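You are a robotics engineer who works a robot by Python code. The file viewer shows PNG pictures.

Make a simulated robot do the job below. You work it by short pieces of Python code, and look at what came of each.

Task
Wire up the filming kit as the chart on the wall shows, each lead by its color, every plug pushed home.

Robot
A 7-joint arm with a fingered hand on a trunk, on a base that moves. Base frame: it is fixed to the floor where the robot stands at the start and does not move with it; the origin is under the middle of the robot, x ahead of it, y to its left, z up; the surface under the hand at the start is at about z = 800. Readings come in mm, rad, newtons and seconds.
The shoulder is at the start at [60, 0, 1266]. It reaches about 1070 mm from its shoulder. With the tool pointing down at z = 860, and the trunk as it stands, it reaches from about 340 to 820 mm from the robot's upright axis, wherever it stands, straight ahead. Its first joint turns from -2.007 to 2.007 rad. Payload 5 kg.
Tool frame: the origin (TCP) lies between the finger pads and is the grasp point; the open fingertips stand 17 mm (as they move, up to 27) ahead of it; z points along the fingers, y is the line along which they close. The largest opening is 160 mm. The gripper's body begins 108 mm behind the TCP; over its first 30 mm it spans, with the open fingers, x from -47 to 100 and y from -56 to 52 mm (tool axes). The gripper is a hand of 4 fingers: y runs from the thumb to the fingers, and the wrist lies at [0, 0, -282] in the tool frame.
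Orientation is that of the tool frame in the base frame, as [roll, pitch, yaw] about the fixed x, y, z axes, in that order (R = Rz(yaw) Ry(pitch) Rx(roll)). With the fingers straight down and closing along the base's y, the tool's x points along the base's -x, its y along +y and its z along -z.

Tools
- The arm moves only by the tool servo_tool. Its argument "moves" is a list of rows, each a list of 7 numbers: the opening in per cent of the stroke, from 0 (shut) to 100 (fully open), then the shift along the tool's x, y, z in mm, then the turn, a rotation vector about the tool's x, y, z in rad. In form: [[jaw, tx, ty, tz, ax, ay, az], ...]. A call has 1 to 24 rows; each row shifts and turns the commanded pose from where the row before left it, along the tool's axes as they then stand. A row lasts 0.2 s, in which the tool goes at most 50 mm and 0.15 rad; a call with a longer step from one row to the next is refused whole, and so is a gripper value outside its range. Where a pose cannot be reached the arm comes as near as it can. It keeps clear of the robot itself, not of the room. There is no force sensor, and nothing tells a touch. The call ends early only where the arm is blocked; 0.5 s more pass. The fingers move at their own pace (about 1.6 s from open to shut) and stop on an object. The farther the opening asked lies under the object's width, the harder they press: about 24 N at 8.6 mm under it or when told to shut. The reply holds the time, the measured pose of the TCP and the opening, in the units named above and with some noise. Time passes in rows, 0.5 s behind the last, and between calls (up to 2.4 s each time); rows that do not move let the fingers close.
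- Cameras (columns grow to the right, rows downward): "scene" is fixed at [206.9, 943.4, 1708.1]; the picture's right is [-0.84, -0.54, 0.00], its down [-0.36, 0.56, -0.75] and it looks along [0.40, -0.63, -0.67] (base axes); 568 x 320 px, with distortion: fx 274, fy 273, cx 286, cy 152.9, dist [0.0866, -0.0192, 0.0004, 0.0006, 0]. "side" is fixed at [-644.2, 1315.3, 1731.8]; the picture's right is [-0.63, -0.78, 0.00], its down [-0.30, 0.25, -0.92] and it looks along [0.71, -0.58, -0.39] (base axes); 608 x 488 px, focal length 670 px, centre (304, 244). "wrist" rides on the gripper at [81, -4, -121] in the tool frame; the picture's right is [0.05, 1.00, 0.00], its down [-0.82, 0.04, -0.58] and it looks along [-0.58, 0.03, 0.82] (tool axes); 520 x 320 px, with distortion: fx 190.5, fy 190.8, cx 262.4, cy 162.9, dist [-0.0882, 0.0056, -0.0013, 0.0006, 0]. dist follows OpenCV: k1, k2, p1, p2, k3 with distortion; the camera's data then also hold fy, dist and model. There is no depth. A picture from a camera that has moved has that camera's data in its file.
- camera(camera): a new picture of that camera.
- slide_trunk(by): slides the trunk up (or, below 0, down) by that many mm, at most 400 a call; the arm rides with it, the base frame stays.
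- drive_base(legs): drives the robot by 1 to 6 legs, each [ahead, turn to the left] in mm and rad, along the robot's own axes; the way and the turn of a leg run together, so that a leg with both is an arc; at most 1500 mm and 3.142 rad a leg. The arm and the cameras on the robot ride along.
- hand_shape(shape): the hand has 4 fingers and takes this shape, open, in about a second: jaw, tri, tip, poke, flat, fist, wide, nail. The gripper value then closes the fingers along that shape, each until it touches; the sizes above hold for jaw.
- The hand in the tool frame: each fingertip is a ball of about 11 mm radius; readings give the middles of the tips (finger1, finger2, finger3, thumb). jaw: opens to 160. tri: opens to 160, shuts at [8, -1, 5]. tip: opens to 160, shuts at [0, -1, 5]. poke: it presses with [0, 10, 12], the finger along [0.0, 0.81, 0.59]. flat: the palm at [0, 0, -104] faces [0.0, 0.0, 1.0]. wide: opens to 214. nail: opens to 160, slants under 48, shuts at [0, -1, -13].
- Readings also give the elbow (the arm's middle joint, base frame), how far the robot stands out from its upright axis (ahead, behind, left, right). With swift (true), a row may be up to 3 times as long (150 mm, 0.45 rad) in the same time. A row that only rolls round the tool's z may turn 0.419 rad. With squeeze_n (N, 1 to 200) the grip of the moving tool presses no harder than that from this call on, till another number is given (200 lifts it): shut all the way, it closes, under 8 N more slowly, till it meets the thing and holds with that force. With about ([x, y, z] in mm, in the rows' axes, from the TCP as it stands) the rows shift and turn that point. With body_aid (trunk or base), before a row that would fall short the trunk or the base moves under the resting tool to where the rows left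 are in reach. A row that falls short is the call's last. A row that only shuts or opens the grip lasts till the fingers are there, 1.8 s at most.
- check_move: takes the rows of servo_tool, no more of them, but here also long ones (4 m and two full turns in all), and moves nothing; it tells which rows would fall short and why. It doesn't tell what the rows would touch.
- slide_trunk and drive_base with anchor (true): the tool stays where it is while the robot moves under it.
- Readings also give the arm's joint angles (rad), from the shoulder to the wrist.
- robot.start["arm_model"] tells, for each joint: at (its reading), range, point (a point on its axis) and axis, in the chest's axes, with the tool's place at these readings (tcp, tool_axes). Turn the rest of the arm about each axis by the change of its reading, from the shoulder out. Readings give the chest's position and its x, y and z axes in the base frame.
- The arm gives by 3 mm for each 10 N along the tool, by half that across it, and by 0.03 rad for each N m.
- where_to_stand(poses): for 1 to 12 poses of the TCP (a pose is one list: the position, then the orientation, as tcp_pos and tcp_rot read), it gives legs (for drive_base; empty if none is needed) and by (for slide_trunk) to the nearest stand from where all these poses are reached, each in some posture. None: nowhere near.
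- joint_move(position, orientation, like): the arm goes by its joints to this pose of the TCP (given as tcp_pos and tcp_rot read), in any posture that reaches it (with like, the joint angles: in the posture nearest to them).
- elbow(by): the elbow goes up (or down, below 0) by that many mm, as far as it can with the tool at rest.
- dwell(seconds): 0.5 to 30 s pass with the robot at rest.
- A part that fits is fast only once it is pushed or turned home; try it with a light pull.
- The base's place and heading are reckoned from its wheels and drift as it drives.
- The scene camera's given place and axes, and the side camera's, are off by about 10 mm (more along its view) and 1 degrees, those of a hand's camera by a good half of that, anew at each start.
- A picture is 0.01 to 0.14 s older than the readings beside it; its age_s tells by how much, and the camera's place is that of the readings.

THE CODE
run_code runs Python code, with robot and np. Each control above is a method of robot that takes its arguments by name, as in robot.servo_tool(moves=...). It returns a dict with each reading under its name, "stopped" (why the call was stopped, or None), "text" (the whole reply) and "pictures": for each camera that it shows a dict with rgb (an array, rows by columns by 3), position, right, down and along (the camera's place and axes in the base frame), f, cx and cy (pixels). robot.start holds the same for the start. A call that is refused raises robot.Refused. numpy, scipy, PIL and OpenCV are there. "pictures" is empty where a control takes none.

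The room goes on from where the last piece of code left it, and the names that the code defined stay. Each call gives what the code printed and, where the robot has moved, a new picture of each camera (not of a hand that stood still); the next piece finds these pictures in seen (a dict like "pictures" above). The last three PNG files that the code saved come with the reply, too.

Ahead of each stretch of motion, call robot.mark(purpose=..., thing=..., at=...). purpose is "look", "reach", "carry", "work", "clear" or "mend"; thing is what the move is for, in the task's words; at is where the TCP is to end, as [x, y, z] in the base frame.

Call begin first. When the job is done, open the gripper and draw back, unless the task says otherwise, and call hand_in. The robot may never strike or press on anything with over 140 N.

Request:
begin()

```text
The code runs in /workdir/runs/start0.
clock: 0.0
tcp_pos: [510.7, -107.2, 1057.4]
tcp_rot: [3.141, 0.0, 3.141]
gripper_width: 160.0
shape: jaw
fingertips: [[30.1, 90.1, 7.0], [0.0, 90.0, 7.7], [-31.1, 90.2, 7.6], [0.8, -91.5, 3.9]]
joint angles: [0.04, 0.382, -0.22, 2.058, -0.093, 0.831, -2.128]
elbow: [240.2, -16.0, 1609.3]
trunk travel left (down, up): [-875.0, 115.0]
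robot x, y, heading: [-2.3, -1.4, 0.003]
stands out: [576.0, 302.0, 345.0, 345.0]
chest position: [-0.4, -1.7, 1266.2]
chest axes: [[1.0, 0.0, 0.0], [0.0, 1.0, 0.0], [0.0, 0.0, 1.0]]
at 0 s; pictures: scene, wrist, side
```

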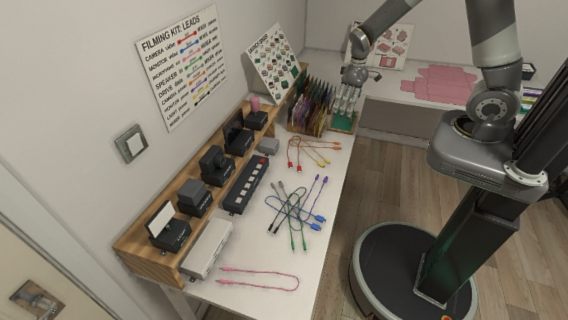

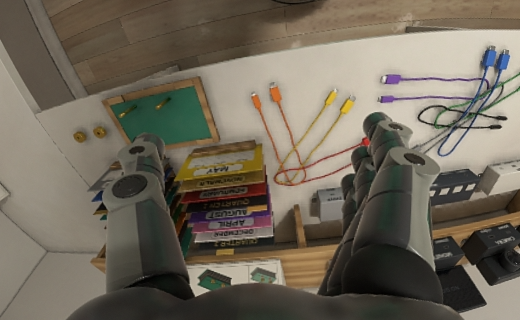

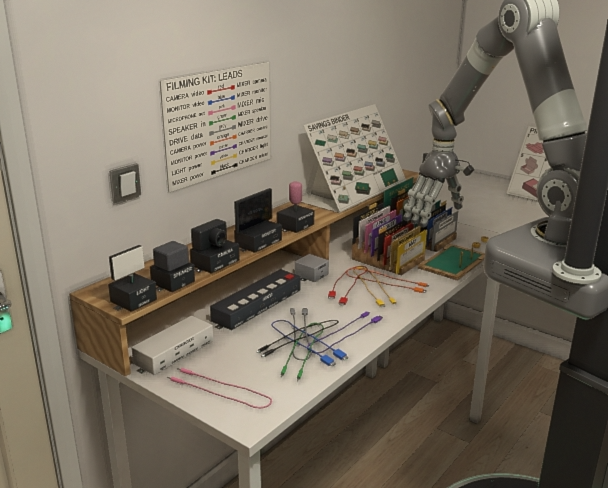

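```python
import time, cv2, os
from PIL import Image
print(robot.start.keys())
for k,v in robot.start.items():
    if k!='pictures': print(k, v)
P=robot.start['pictures']
for k,v in P.items():
    print(k,{a:b for a,b in v.items() if a!='rgb'})
def crop(img,x0,y0,x1,y1,s,name):
    im=Image.fromarray(img[y0:y1,x0:x1]).resize(((x1-x0)*s,(y1-y0)*s),Image.LANCZOS); im.save(name)
crop(P['side']['rgb'],150,50,290,200,7,'a.png')
crop(P['scene']['rgb'],125,0,240,140,7,'b.png')
crop(P['side']['rgb'],90,170,450,430,4,'c.png')
```

```text
dict_keys(['stopped', 'text', 'clock', 'tcp_pos', 'tcp_rot', 'gripper_width', 'shape', 'fingertips', 'joint angles', 'elbow', 'trunk travel left (down, up)', 'robot x, y, heading', 'stands out', 'chest position', 'chest axes', 'pictures', 'arm_model'])
stopped None
text clock: 0.0
tcp_pos: [510.7, -107.2, 1057.4]
tcp_rot: [3.141, 0.0, 3.141]
gripper_width: 160.0
shape: jaw
fingertips: [[30.1, 90.1, 7.0], [0.0, 90.0, 7.7], [-31.1, 90.2, 7.6], [0.8, -91.5, 3.9]]
joint angles: [0.04, 0.382, -0.22, 2.058, -0.093, 0.831, -2.128]
elbow: [240.2, -16.0, 1609.3]
trunk travel left (down, up): [-875.0, 115.0]
robot x, y, heading: [-2.3, -1.4, 0.003]
stands out: [576.0, 302.0, 345.0, 345.0]
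chest position: [-0.4, -1.7, 1266.2]
chest axes: [[1.0, 0.0, 0.0], [0.0, 1.0, 0.0], [0.0, 0.0, 1.0]]
clock 0.0
tcp_pos [510.7, -107.2, 1057.4]
tcp_rot [3.141, 0.0, 3.141]
gripper_width 160.0
shape jaw
fingertips [[30.1, 90.1, 7.0], [0.0, 90.0, 7.7], [-31.1, 90.2, 7.6], [0.8, -91.5, 3.9]]
joint angles [0.04, 0.382, -0.22, 2.058, -0.093, 0.831, -2.128]
elbow [240.2, -16.0, 1609.3]
trunk travel left (down, up) [-875.0, 115.0]
robot x, y, heading [-2.3, -1.4, 0.003]
stands out [576.0, 302.0, 345.0, 345.0]
chest position [-0.4, -1.7, 1266.2]
chest axes [[1.0, 0.0, 0.0], [0.0, 1.0, 0.0], [0.0, 0.0, 1.0]]
arm_model {'at': [0.04049, 0.38153, -0.22026, 2.05792, -0.09285, 0.83113, -2.12738], 'range': [[-1.95477, 1.95477], [-0.31416, 2.70526], [-2.56563, 2.56563], [0.03491, 2.56563], [-2.86234, 2.86234], [-2.86234, 2.86234], [-3.00197, 3.00197]], 'point': [[59.9, 0.0, -99.9], [59.9, 0.0, 0.1], [103.1, -1.8, 107.8], [239.3, -16.0, 344.8], [346.6, -48.6, 275.4], [511.7, -107.0, 73.5], [511.7, -107.0, 3.5]], 'axis': [[0.0, 0.0, -1.0], [0.0404, 0.9992, 0.0], [0.372, -0.0151, 0.9281], [0.242, 0.9669, -0.0813], [0.6177, -0.2182, -0.7555], [0.4575, 0.7352, -0.5002], [0.0, -0.0001, -1.0]], 'slides': [False, False, False, False, False, False, False], 'tcp': [511.7, -107.0, -208.3], 'tool_axes': [[-1.0, 0.0001, 0.0], [0.0001, 1.0, -0.0001], [0.0, -0.0001, -1.0]]}
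scene {'position': array([ 206.9,  943.4, 1708.1]), 'right': array([-0.8442, -0.536 ,  0.    ]), 'down': array([-0.3569,  0.562 , -0.7462]), 'along': array([ 0.4   , -0.6299, -0.6658]), 'f': 274.0, 'cx': 286.0, 'cy': 152.9, 'fy': 273.0, 'dist': array([ 0.0866, -0.0192,  0.0004,  0.0006,  0.    ]), 'model': 'radial', 'age_s': 0.064}
wrist {'position': array([ 431. , -111.5, 1179.1]), 'right': array([-5.060e-02,  9.988e-01, -2.000e-04]), 'down': array([0.8162, 0.0415, 0.5762]), 'along': array([ 0.5754,  0.029 , -0.8173]), 'f': 190.5, 'cx': 262.4, 'cy': 162.9, 'fy': 190.8, 'dist': array([-0.0882,  0.0056, -0.0013,  0.0006,  0.    ]), 'model': 'radial', 'age_s': 0.032}
side {'position': array([-644.2, 1315.3, 1731.8]), 'right': array([-0.6304, -0.7763,  0.    ]), 'down': array([-0.3024,  0.2455, -0.921 ]), 'along': array([ 0.715 , -0.5806, -0.3895]), 'f': 670.4, 'cx': 304.0, 'cy': 244.0, 'age_s': 0.074}
at 0 s; pictures: a.png, b.png, c.png
```

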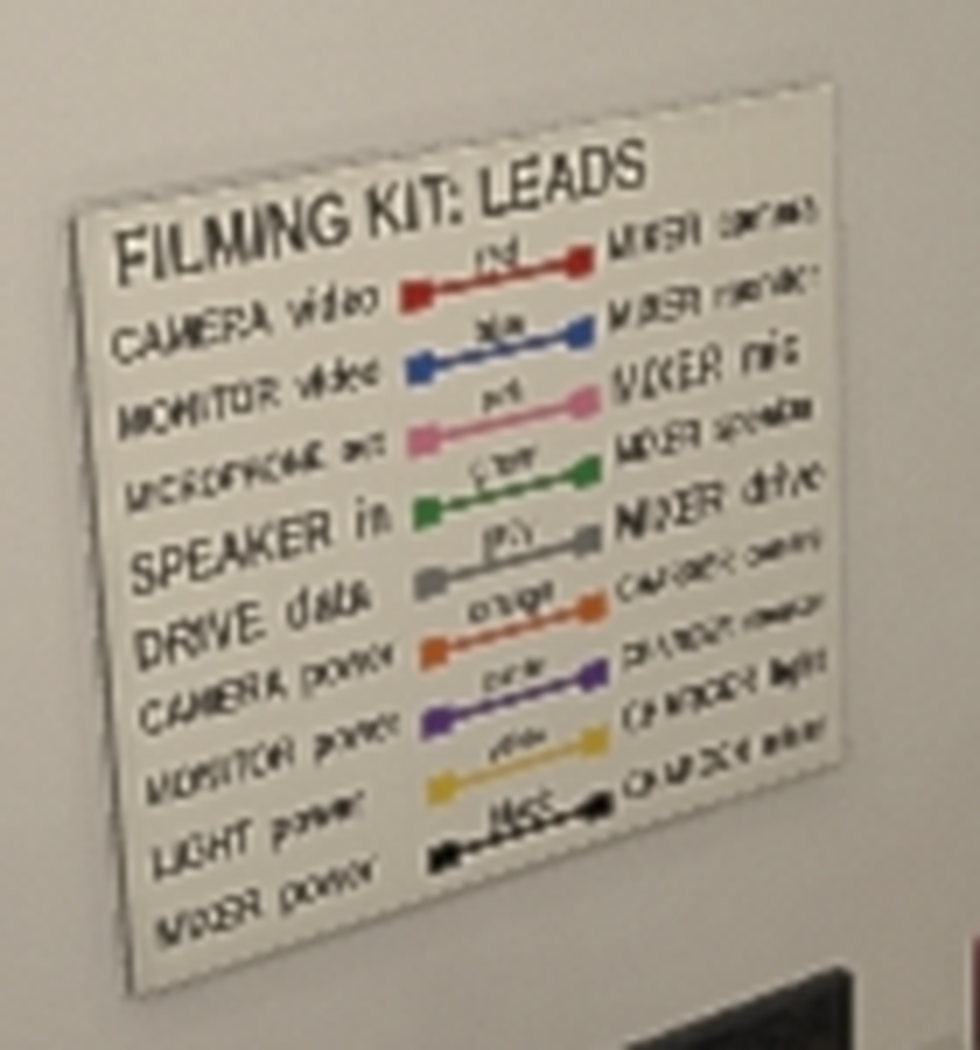

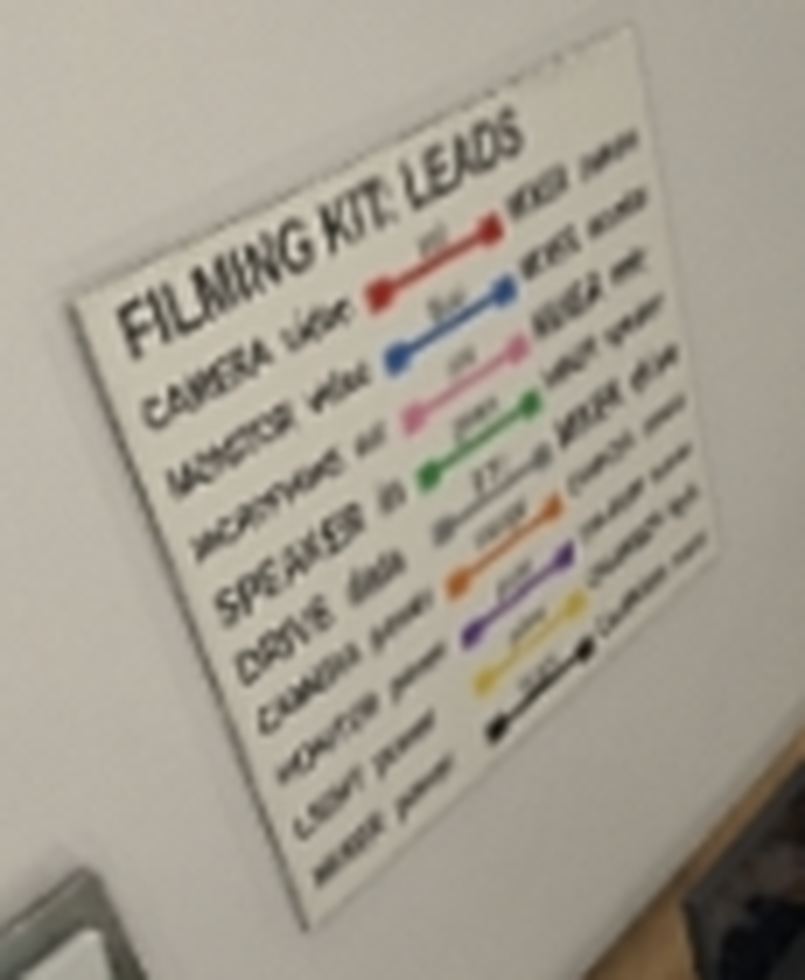

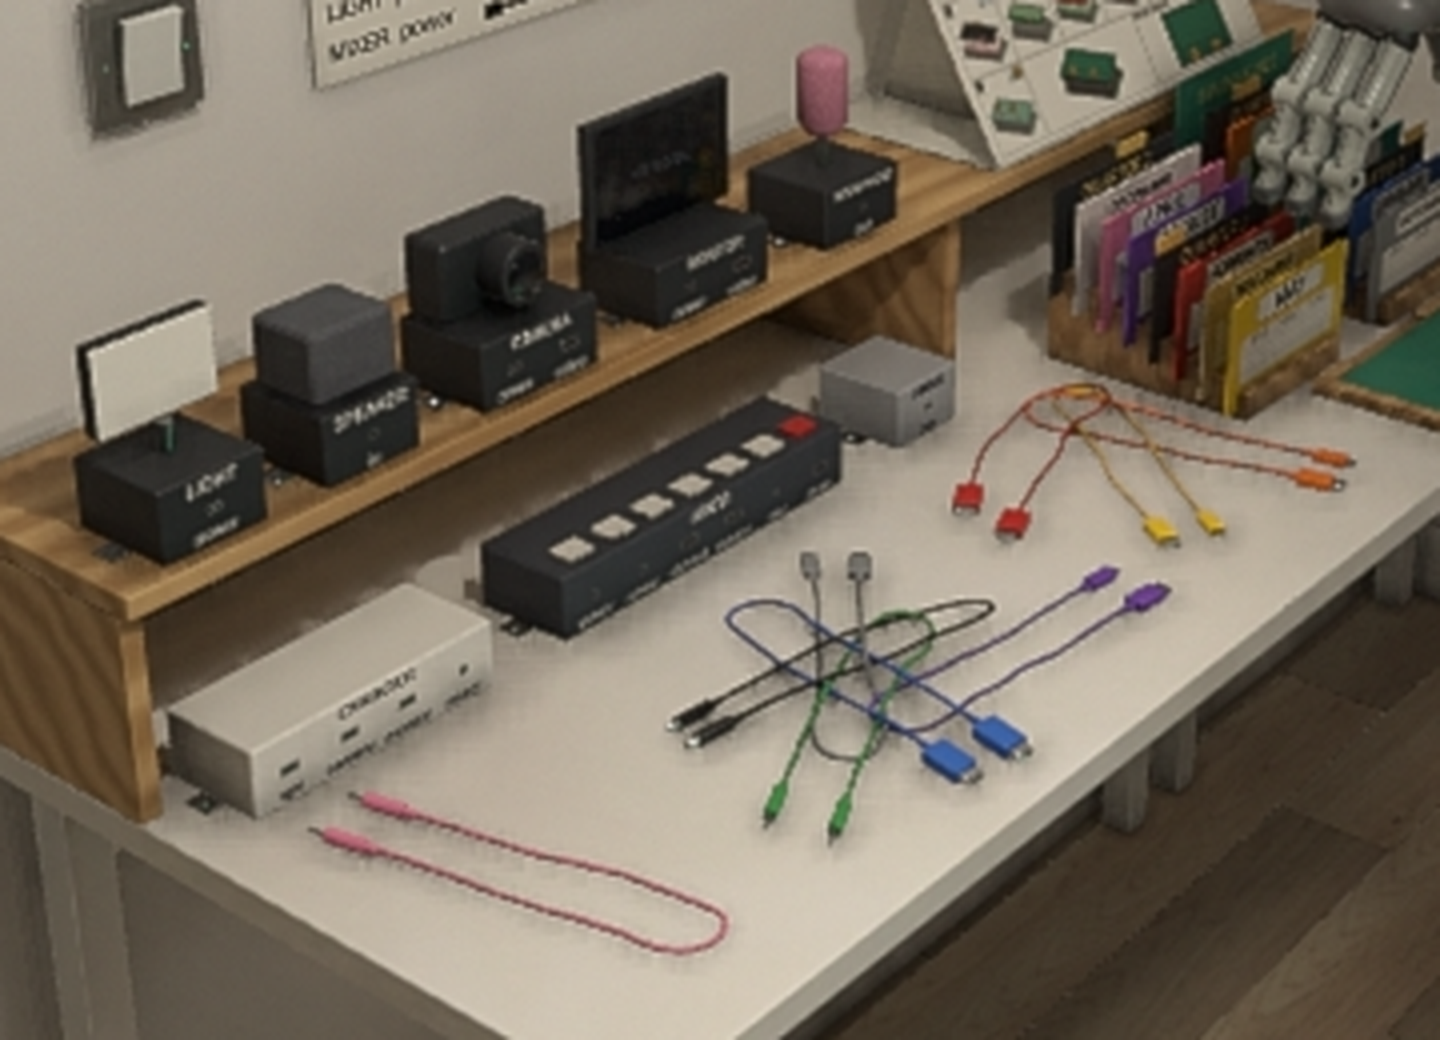

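```python
from scipy.spatial.transform import Rotation as Rot
def grab(cam,n=8):
    ps=[robot.camera(camera=cam) for _ in range(n)]
    p=dict(ps[-1]['pictures'][cam])
    p['img']=np.mean([q['pictures'][cam]['rgb'].astype(np.float32) for q in ps],0)
    for k in ['position','right','down','along']:
        p[k]=np.mean([q['pictures'][cam][k] for q in ps],0)
    p['all']=ps
    return p
t=time.time()
r=robot.camera(camera='wrist'); print({k:v for k,v in r.items() if k!='pictures'}); print(time.time()-t)
S0=grab('scene',12); D0=grab('side',12); W0=grab('wrist',12)
print(time.time()-t)
for q in W0['all'][:6]: print(q.get('clock'),q.get('tcp_pos'),q.get('tcp_rot'),q['pictures']['wrist']['position'],q['pictures']['wrist']['along'])
def show(p,x0,y0,x1,y1,s,name,gain=1.0,gamma=1.0,grid=None):
    img=p['img'] if 'img' in p else p['rgb']
    a=np.clip(img[y0:y1,x0:x1].astype(np.float32)*gain/255,0,1)**gamma*255
    a=cv2.resize(a.astype(np.float32),None,fx=s,fy=s,interpolation=cv2.INTER_CUBIC)
    a=np.ascontiguousarray(np.clip(a,0,255).astype(np.uint8))
    if grid:
        for x in range((x0+grid-1)//grid*grid,x1,grid):
            X=int((x-x0+0.5)*s); cv2.line(a,(X,0),(X,8),(0,255,255),1); cv2.putText(a,str(x),(X-12,20),0,0.4,(0,255,255),1)
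            for y in range((y0+grid-1)//grid*grid,y1,grid):
                Y=int((y-y0+0.5)*s); cv2.circle(a,(X,Y),1,(0,255,255),-1)
        for y in range((y0+grid-1)//grid*grid,y1,grid):
            Y=int((y-y0+0.5)*s); cv2.line(a,(0,Y),(8,Y),(0,255,255),1); cv2.putText(a,str(y),(10,Y+4),0,0.4,(0,255,255),1)
    Image.fromarray(a).save(name); return a
show(W0,230,30,520,260,5,'a.png',grid=20)
show(S0,140,90,360,310,6,'b.png',grid=20)
show(D0,100,190,340,380,6,'c.png',gamma=0.7,grid=20)
```

```text
{'stopped': None, 'text': 'taken', 'taken': ''}
1.2105498313903809
21.577543258666992
None None None [ 431.  -111.5 1179.1] [ 0.5754  0.029  -0.8173]
None None None [ 431.  -111.5 1179.1] [ 0.5754  0.029  -0.8173]
None None None [ 431.  -111.5 1179.1] [ 0.5754  0.029  -0.8173]
None None None [ 431.  -111.5 1179.1] [ 0.5754  0.029  -0.8173]
None None None [ 431.  -111.5 1179.1] [ 0.5754  0.029  -0.8173]
None None None [ 431.  -111.5 1179.1] [ 0.5754  0.029  -0.8173]
at 0 s; pictures: a.png, b.png, c.png
```

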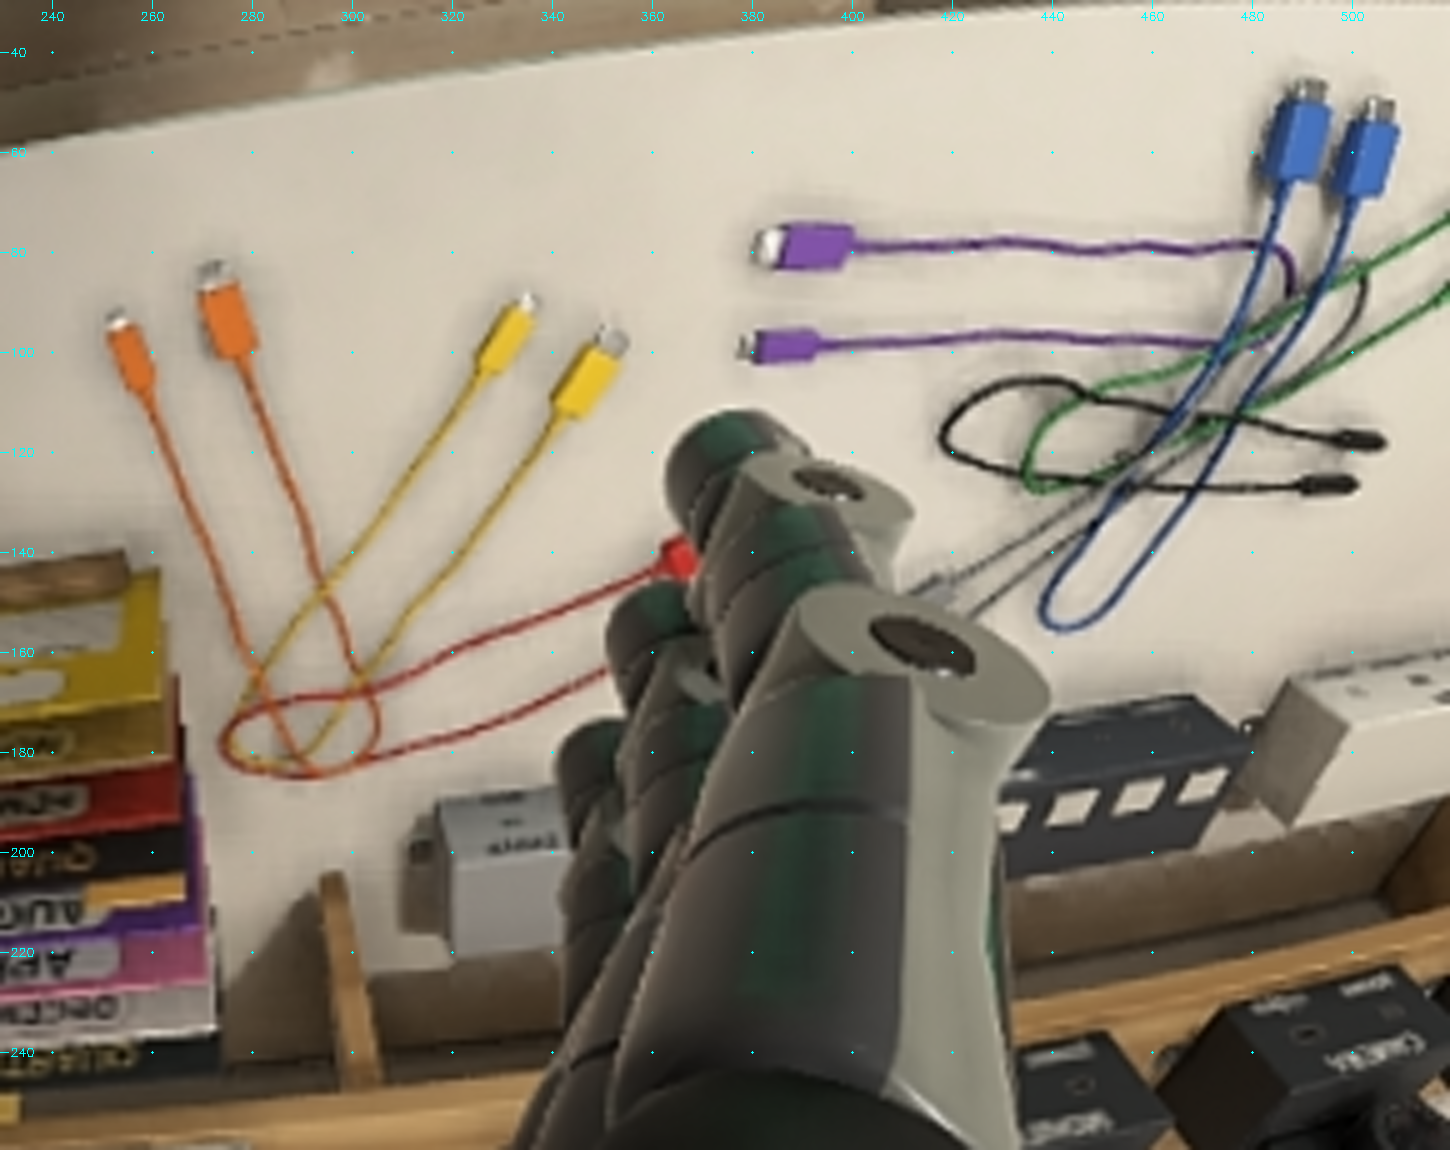

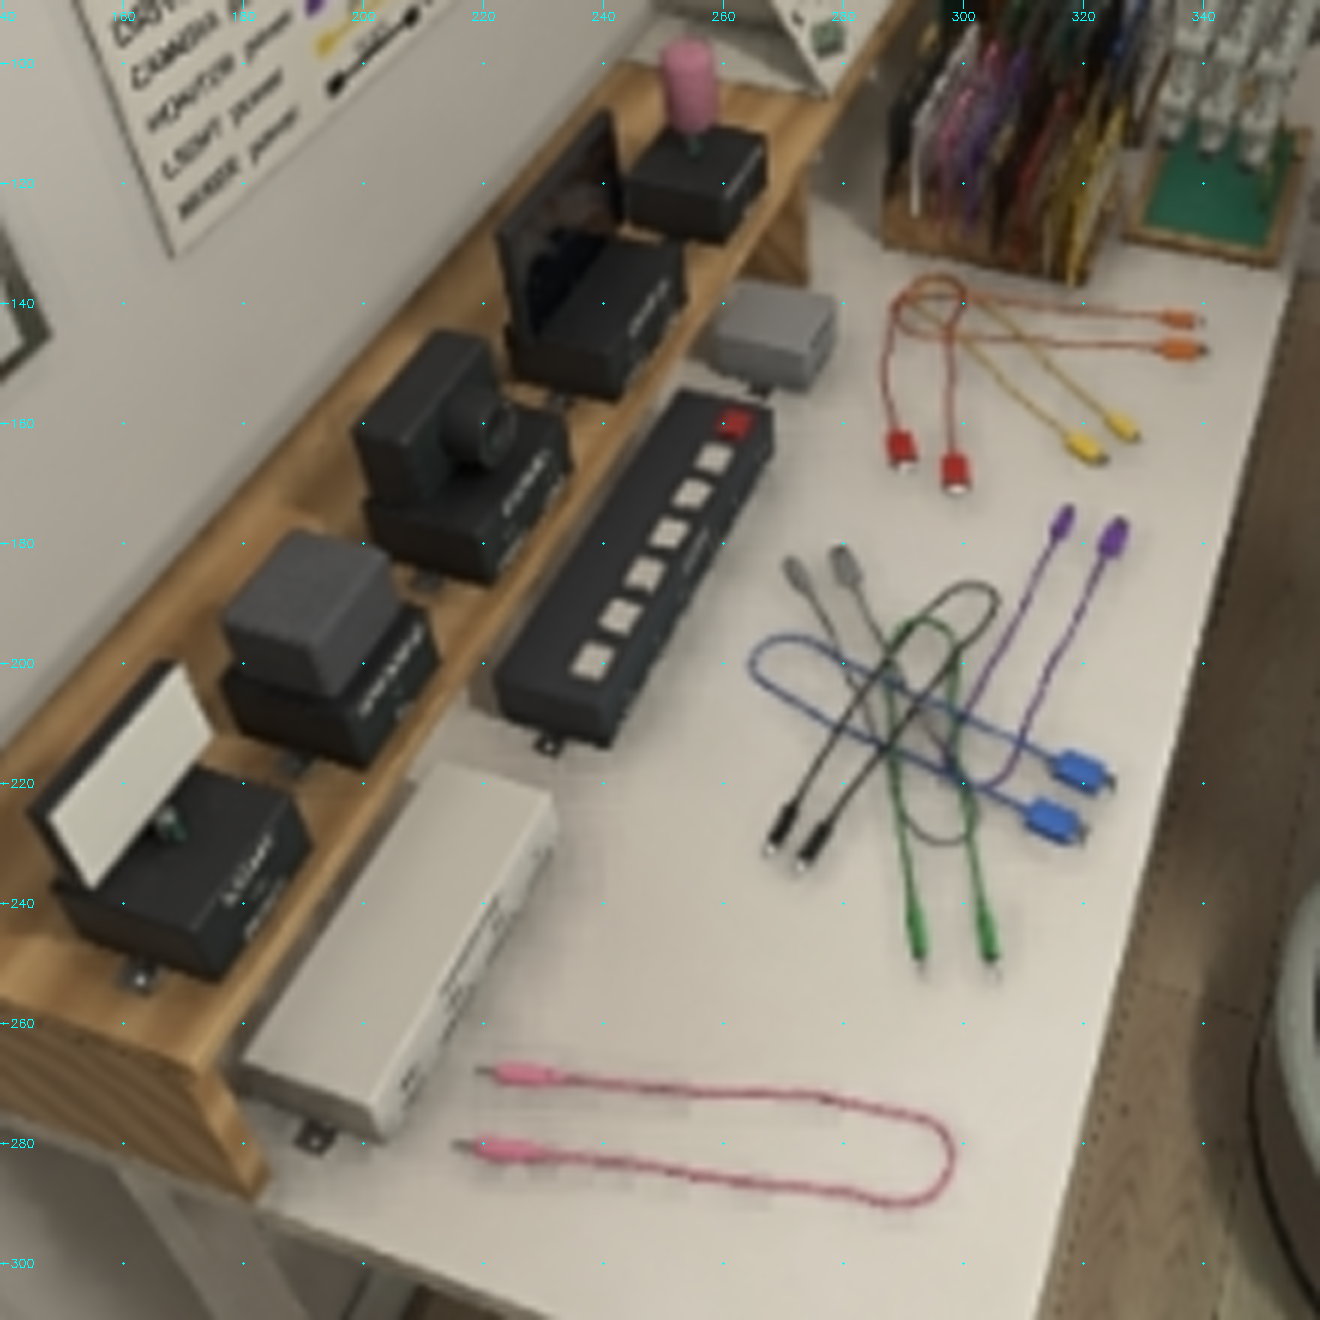

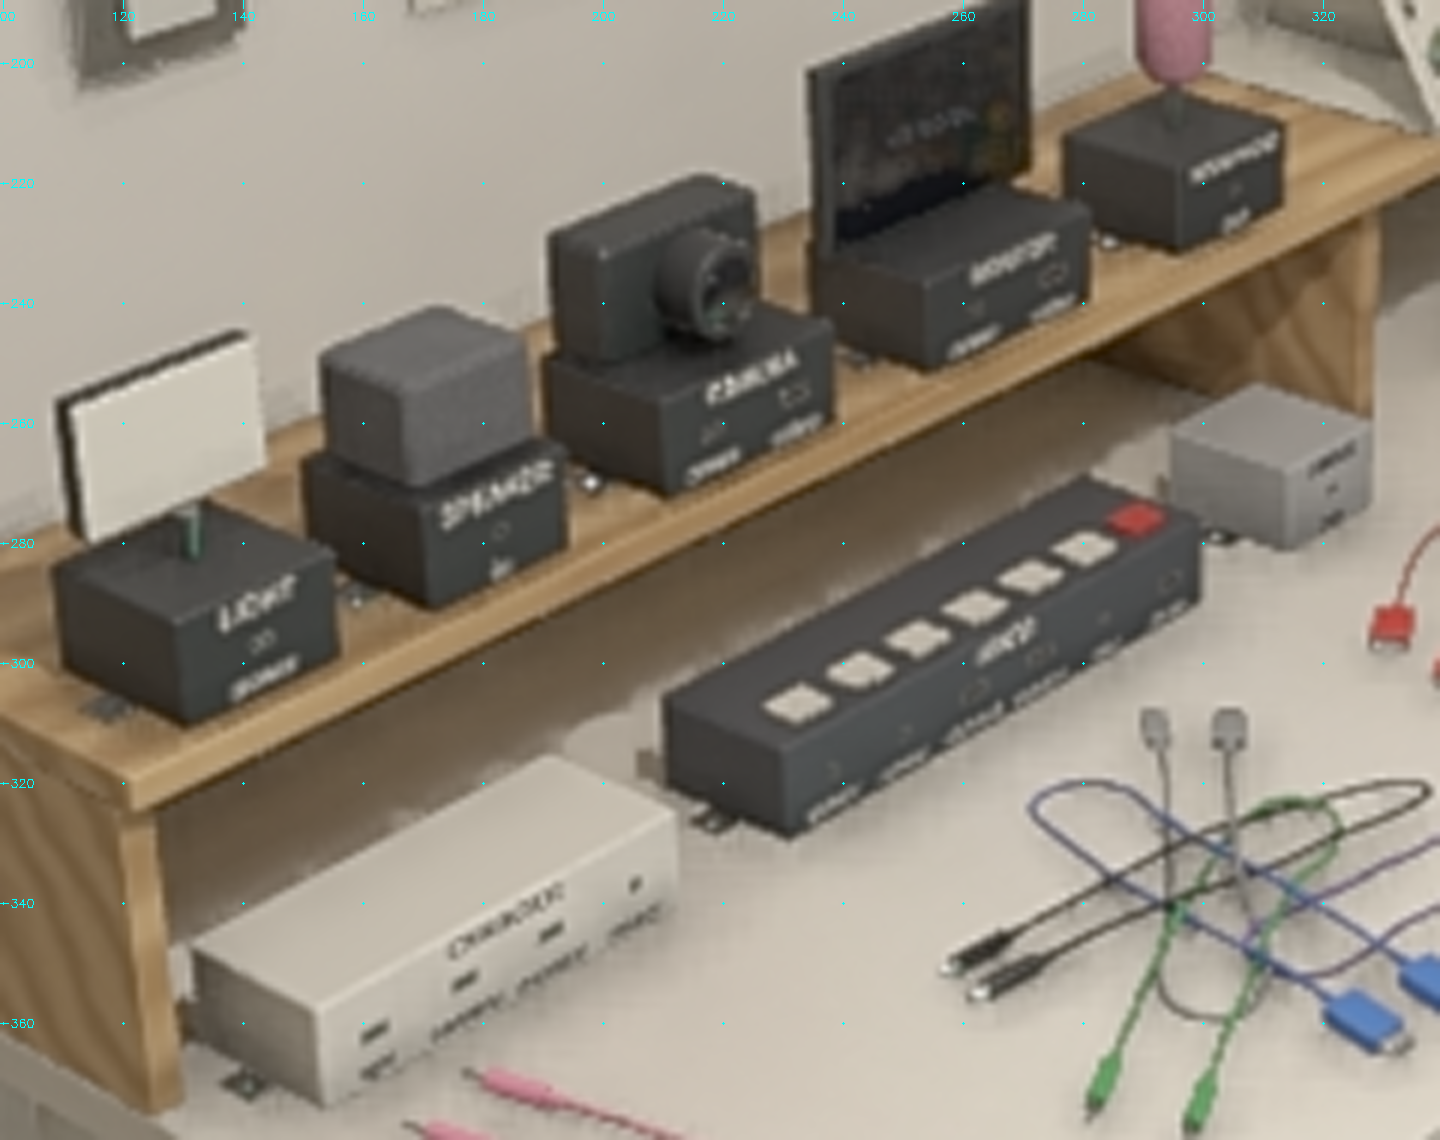

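```python
def Rcam(p): return np.array([p['right'],p['down'],p['along']])
def proj(p,X):
    X=np.atleast_2d(np.array(X,float)); c=(X-p['position'])@Rcam(p).T
    x=c[:,0]/c[:,2]; y=c[:,1]/c[:,2]
    d=p.get('dist',np.zeros(5)); r2=x*x+y*y
    k=1+d[0]*r2+d[1]*r2**2+d[4]*r2**3
    xd=x*k+2*d[2]*x*y+d[3]*(r2+2*x*x); yd=y*k+d[2]*(r2+2*y*y)+2*d[3]*x*y
    return np.stack([p['f']*xd+p['cx'],p.get('fy',p['f'])*yd+p['cy']],1).squeeze()
def undist(p,uv):
    uv=np.atleast_2d(np.array(uv,float)); xd=(uv[:,0]-p['cx'])/p['f']; yd=(uv[:,1]-p['cy'])/p.get('fy',p['f'])
    d=p.get('dist',np.zeros(5)); x=xd.copy(); y=yd.copy()
    for _ in range(60):
        r2=x*x+y*y; k=1+d[0]*r2+d[1]*r2**2+d[4]*r2**3
        x=(xd-(2*d[2]*x*y+d[3]*(r2+2*x*x)))/k; y=(yd-(d[2]*(r2+2*y*y)+2*d[3]*x*y))/k
    return np.stack([x,y,np.ones_like(x)],1)
def ray(p,uv):
    v=undist(p,uv)@Rcam(p); return (v/np.linalg.norm(v,axis=1,keepdims=True)).squeeze()
def onplane(p,uv,n,d):
    v=np.atleast_2d(ray(p,uv)); n=np.array(n,float); t=(d-p['position']@n)/(v@n); return (p['position']+v*t[:,None]).squeeze()
def onz(p,uv,z): return onplane(p,uv,[0,0,1],z)
def tri(obs):
    A=np.zeros((3,3)); b=np.zeros(3)
    for p,uv in obs:
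        v=ray(p,uv); M=np.eye(3)-np.outer(v,v); A+=M; b+=M@p['position']
    X=np.linalg.solve(A,b); return X,[np.round(proj(p,X)-uv,1) for p,uv in obs]
np.set_printoptions(precision=3,suppress=True,linewidth=160)
show(D0,240,255,440,390,7,'a.png',grid=10)
show(D0,130,340,290,430,7,'b.png',grid=10)
```

```text
at 0 s; pictures: a.png, b.png
```

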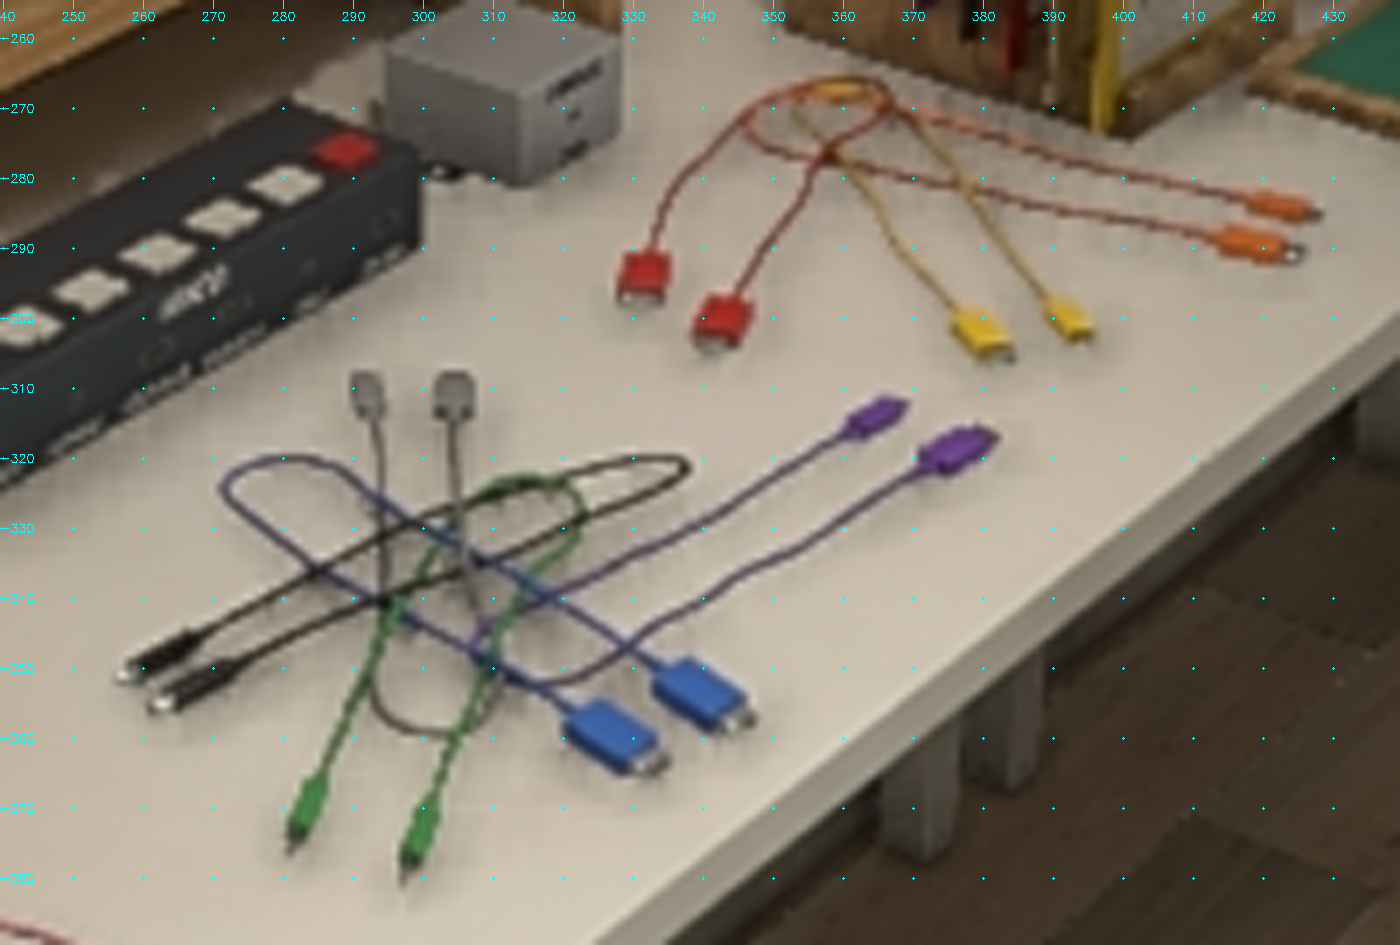

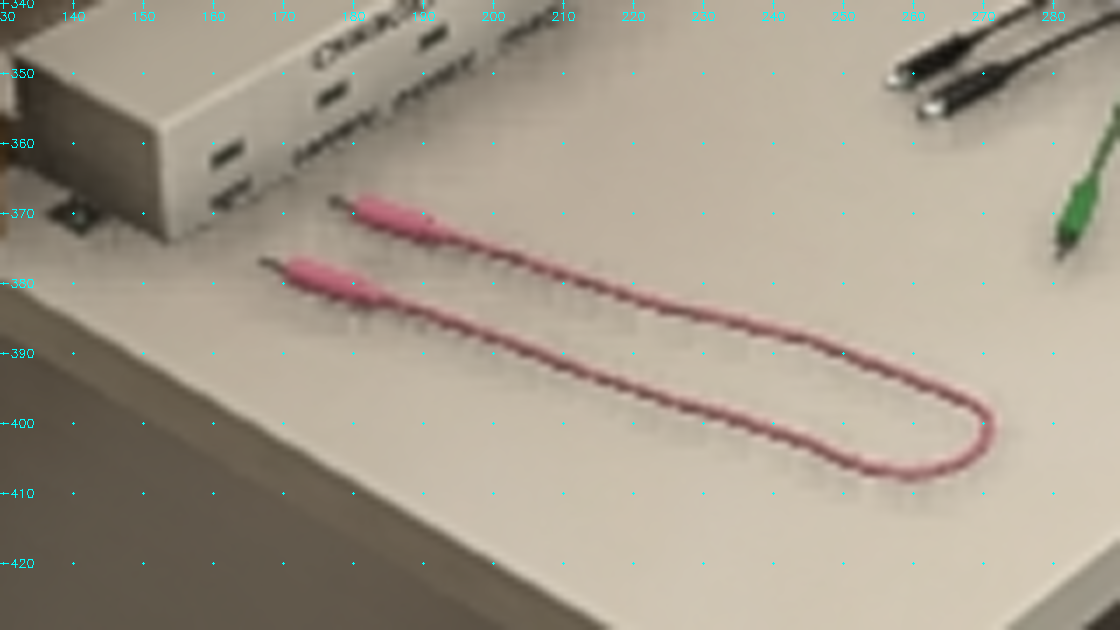

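```python
def w_(x,y): return (230+x/5-0.5,30+y/5-0.5)
def s_(x,y): return (140+x/6-0.5,90+y/6-0.5)
def d1(x,y): return (240+x/7-0.5,255+y/7-0.5)
def d2(x,y): return (130+x/7-0.5,340+y/7-0.5)
def d3(x,y): return (100+x/6-0.5,190+y/6-0.5)
pts={
'oC':(w_(130,355),s_(1178,319),d1(1279,207)),
'oA':(w_(228,322),s_(1180,349),d1(1252,244)),
'yC':(w_(506,339),s_(1122,425),d1(1069,319)),
'yA':(w_(585,381),s_(1083,446),d1(980,333)),
'pA':(w_(816,246),s_(1113,538),d1(953,452)),
'pC':(w_(786,346),s_(1062,523),d1(876,418)),
'b1':(w_(1297,141),s_(1079,772),d1(698,694)),
'b2':(w_(1365,159),s_(1053,820),d1(611,737)),
'k1':(w_(1360,440),s_(815,842),d1(204,685)),
'k2':(w_(1329,484),s_(783,826),d1(165,656)),
'g1':(None,s_(987,935),d1(420,838)),
'g2':(None,s_(917,933),d1(308,810)),
'r1':(None,s_(955,470),d1(724,321)),
'r2':(None,s_(901,447),d1(645,274)),
'eA':(None,s_(845,566),d1(454,395)),
'eC':(None,s_(797,573),d1(368,395)),
'n1':(None,s_(524,1074),d2(391,217)),
'n2':(None,s_(506,1148),d2(322,278)),
'chg_top_fl':(None,s_(372,1105),d3(318,1004)),
'chg_top_fr':(w_(1290,680),s_(552,795),d3(675,815)),
'chg_top_br':(w_(1288,827),s_(440,763),d3(552,756)),
'chg_top_bl':(None,s_(243,1056),d3(193,950)),
'chg_bot_fl':(None,s_(385,1138),d3(326,1106)),
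'mix_bot_fl':(w_(1192,696),s_(608,748),d3(790,840)),
'mix_top_fl':(w_(1247,738),s_(600,710),d3(786,742)),
'mix_top_bl':(w_(1195,848),s_(495,678),d3(663,697)),
'mix_top_fr':(None,s_(772,405),d3(1201,516)),
'mix_top_br':(None,s_(685,390),d3(1085,474)),
'mix_red':(None,s_(735,423),d3(1136,519)),
'mix_b1':(w_(1202,786),s_(592,662),d3(797,704)),
'mix_b2':(w_(1140,795),s_(620,616),d3(859,669)),
'mix_b3':(w_(1074,806),s_(645,575),d3(918,638)),
'drv_top_fr':(w_(440,850),s_(836,296),d3(1372,424)),
'drv_top_br':(w_(449,958),s_(740,281),d3(1260,383)),
'drv_top_fl':(None,s_(800,352),d3(1284,472)),
'lig_bot_fl':(None,s_(218,981),d3(188,727)),
'lig_top_fl':(None,s_(197,925),d3(180,618)),
'lig_top_fr':(None,s_(293,792),d3(335,551)),
'spk_bot_fl':(None,s_(362,767),d3(432,608)),
'cam_bot_fl':(w_(1400,966),s_(491,584),d3(668,497)),
'mon_bot_fl':(w_(1103,1032),s_(615,401),d3(932,370)),
'mic_bot_fl':(None,s_(722,242),d3(1181,252)),
'shelf_fl':(None,s_(190,1062),d3(130,780)),
}
from scipy.optimize import least_squares
def adj(p,v):
    q=dict(p); R=Rot.from_rotvec(v[3:6]).as_matrix(); q['position']=p['position']+v[:3]
    for k in ['right','down','along']: q[k]=R@p[k]
    return q
names=list(pts); cams0=[W0,S0,D0]
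X0=np.array([tri([(c,uv) for c,uv in zip(cams0,pts[n]) if uv is not None])[0] for n in names])
onT={'oC':4,'oA':5,'yC':4,'yA':5,'pA':5,'pC':4,'b1':6,'b2':6,'k1':5,'k2':5,'g1':5,'g2':5,'r1':6,'r2':6,'eA':5,'eC':4,'n1':5,'n2':5,'chg_bot_fl':0,'mix_bot_fl':0}
def res(v):
    cs=[adj(c,v[6*i:6*i+6]) for i,c in enumerate(cams0)]; zt=v[18]; X=v[19:].reshape(-1,3); r=[]
    for i,(sp,sr) in enumerate([(3,0.006),(8,0.012),(8,0.012)]): r+=list(v[6*i:6*i+3]/sp)+list(v[6*i+3:6*i+6]/sr)
    for j,n in enumerate(names):
        for c,uv in zip(cs,pts[n]):
            if uv is not None: r+=list((proj(c,X[j])-uv)/0.5)
        if n in onT: r.append((X[j,2]-zt-onT[n])/1)
    return np.array(r)
o=least_squares(res,np.r_[np.zeros(18),800,X0.ravel()],loss='soft_l1',x_scale='jac')
v=o.x; print(v[:18].reshape(3,6),v[18],o.cost)
M0=dict(zip(names,v[19:].reshape(-1,3)))
Wc,Sc,Dc=[adj(c,v[6*i:6*i+6]) for i,c in enumerate(cams0)]
for n in names: print(n,M0[n].round(1))
```

```text
[[  0.147  -0.444   0.105  -0.009  -0.006   0.005]
 [-10.079   0.048  -1.075   0.004   0.004  -0.012]
 [  6.899   3.327   0.319   0.      0.019   0.003]] 791.9593992444895 47.705290248951
oC [ 551.2 -122.5  795.7]
oA [534.6 -84.8 796.8]
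yC [534.1  27.4 796.4]
yA [548.5  64.9 796.9]
pA [486.4 142.2 796.9]
pC [526.2 146.3 795.7]
b1 [415.7 340.2 798.4]
b2 [414.6 382.1 798.2]
k1 [532.2 474.9 797.3]
k2 [556.8 474.4 796.8]
g1 [410.8 471.9 796.8]
g2 [447.2 492.6 796.9]
r1 [620.6 143.  797.9]
r2 [670.7 142.6 798. ]
eA [641.2 270.5 797. ]
eC [666.2 295.1 795.7]
n1 [591.2 679.7 796.9]
n2 [573.7 715.6 797. ]
chg_top_fl [627.4 744.9 843.3]
chg_top_fr [688.1 541.2 813.4]
chg_top_br [749.7 568.6 837.8]
chg_top_bl [711.7 758.5 831. ]
chg_bot_fl [633.5 742.6 791.7]
mix_bot_fl [690.1 484.6 792.5]
mix_top_fl [690.4 484.1 835.3]
mix_top_bl [764.2 502.5 839.2]
mix_top_fr [757.8 194.2 839.7]
mix_top_br [821.  219.1 845.7]
mix_red [767.1 228.3 844.5]
mix_b1 [714.9 462.2 843.4]
mix_b2 [722.6 423.  844.3]
mix_b3 [731.2 384.4 844.1]
drv_top_fr [791.7  49.7 834. ]
drv_top_br [866.4  71.4 838.5]
drv_top_fl [776.5 125.6 836.3]
lig_bot_fl [679.3 764.5 951.8]
lig_top_fl [679.2 762.5 999.2]
lig_top_fr [696.2 688.5 998.2]
spk_bot_fl [709.  641.8 952.1]
cam_bot_fl [735.5 511.2 954.6]
mon_bot_fl [774.8 343.5 953.7]
mic_bot_fl [820.3 159.2 951.9]
shelf_fl [661.7 797.2 947.8]
at 0 s; pictures: none, as the robot has not moved
```

```python
pts['chg_top_fr']=(None,)+pts['chg_top_fr'][1:]
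pts['chg_top_br']=(None,)+pts['chg_top_br'][1:]
pts['drv_top_br']=(None,)+pts['drv_top_br'][1:]
o=least_squares(res,v,loss='soft_l1',x_scale='jac'); v=o.x; print(v[:18].reshape(3,6),v[18],o.cost)
M0=dict(zip(names,v[19:].reshape(-1,3)))
Wc,Sc,Dc=[adj(c,v[6*i:6*i+6]) for i,c in enumerate(cams0)]
d=M0['lig_bot_fl']-M0['mic_bot_fl']; TH=np.arctan2(-d[0],d[1]); print(TH)
def Rz(a): return Rot.from_euler('z',a).as_matrix()
RT=Rz(TH)
for n in names: print(n,(M0[n]@RT).round(1))
ZT=v[18]
def ortho(p,u0,u1,v0,v1,z,s,RT_=None):
    RT_=RT if RT_ is None else RT_
    vv,uu=np.meshgrid(np.arange(v1,v0,-1/s),np.arange(u1,u0,-1/s))
    X=np.stack([uu,vv,np.full_like(uu,z)],-1).reshape(-1,3)@RT_.T
    uv=proj(p,X).reshape(uu.shape+(2,)).astype(np.float32)
    img=p['img'] if 'img' in p else p['rgb'].astype(np.float32)
    a=cv2.remap(img,uv[...,0],uv[...,1],cv2.INTER_CUBIC)
    return np.ascontiguousarray(np.clip(a,0,255).astype(np.uint8))
def ogrid(a,u0,u1,v0,v1,s,g=50):
    for u in range(int(np.ceil(u0/g))*g,int(u1),g):
        cv2.putText(a,str(u),(2,int((u1-u)*s)+4),0,0.4,(0,160,255),1)
        for w in range(int(np.ceil(v0/g))*g,int(v1),g):
            cv2.circle(a,(int(round((v1-w)*s)),int(round((u1-u)*s))),1,(0,160,255),-1)
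    for w in range(int(np.ceil(v0/g))*g,int(v1),g): cv2.putText(a,str(w),(int((v1-w)*s)-12,12),0,0.4,(0,160,255),1)
    return a
a=ogrid(ortho(Dc,380,900,-400,700,ZT+3,1.3),380,900,-400,700,1.3)
b=ogrid(ortho(Sc,380,900,-400,700,ZT+3,1.3),380,900,-400,700,1.3)
Image.fromarray(np.vstack([a,b])).save('a.png')
```

```text
[[ 0.186 -0.462  0.266 -0.014 -0.007  0.004]
 [-9.14   0.261 -2.408  0.003  0.004 -0.011]
 [ 5.812  3.217  0.42   0.001  0.02   0.003]] 789.0862773614398 23.249437466497543
0.22996844301738373
oC [ 510.  -247.3  792.7]
oA [ 502.4 -206.4  793.9]
yC [527.4 -96.6 793.5]
yA [550.1 -63.2 794. ]
pA [506.9  26.5 794.1]
pC [546.8  21.4 792.9]
b1 [483.2 235.4 795.5]
b2 [491.7 276.3 795.3]
k1 [627.7 340.  794.3]
k2 [651.6 333.9 793.8]
g1 [508.6 364.9 793.9]
g2 [548.8 376.8 794. ]
r1 [638.2  -3.7 795. ]
r2 [686.9 -15.4 795.1]
eA [687.3 116.  794.1]
eC [717.3 134.3 792.9]
n1 [732.  526.5 794.1]
n2 [723.1 565.5 794.1]
chg_top_fl [781.7 582.2 841.1]
chg_top_fr [783.  383.3 835. ]
chg_top_br [857.9 384.9 837.7]
chg_top_bl [867.  576.2 828.8]
chg_bot_fl [787.6 578.3 788.9]
mix_bot_fl [784.1 313.5 789.5]
mix_top_fl [784.1 313.1 832.2]
mix_top_bl [860.4 314.  836.2]
mix_top_fr [783.6  15.1 837. ]
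mix_top_br [850.9  25.1 843. ]
mix_red [800.4  46.3 841.8]
mix_b1 [803.1 286.1 840.6]
mix_b2 [801.5 246.1 841.5]
mix_b3 [801.1 206.7 841.4]
drv_top_fr [ 783.8 -133.6  831.2]
drv_top_br [ 868.4 -140.8  828.7]
drv_top_fl [786.3 -56.2 833.4]
lig_bot_fl [836.7 589.5 949.9]
lig_top_fl [836.  587.6 997.4]
lig_top_fr [835.8 511.6 996.4]
spk_bot_fl [837.7 463.1 950.1]
cam_bot_fl [834.1 329.4 952. ]
mon_bot_fl [834.1 157.1 951.6]
mic_bot_fl [836.7 -33.4 949.3]
shelf_fl [826.9 625.4 945.9]
at 0 s; pictures: a.png
```

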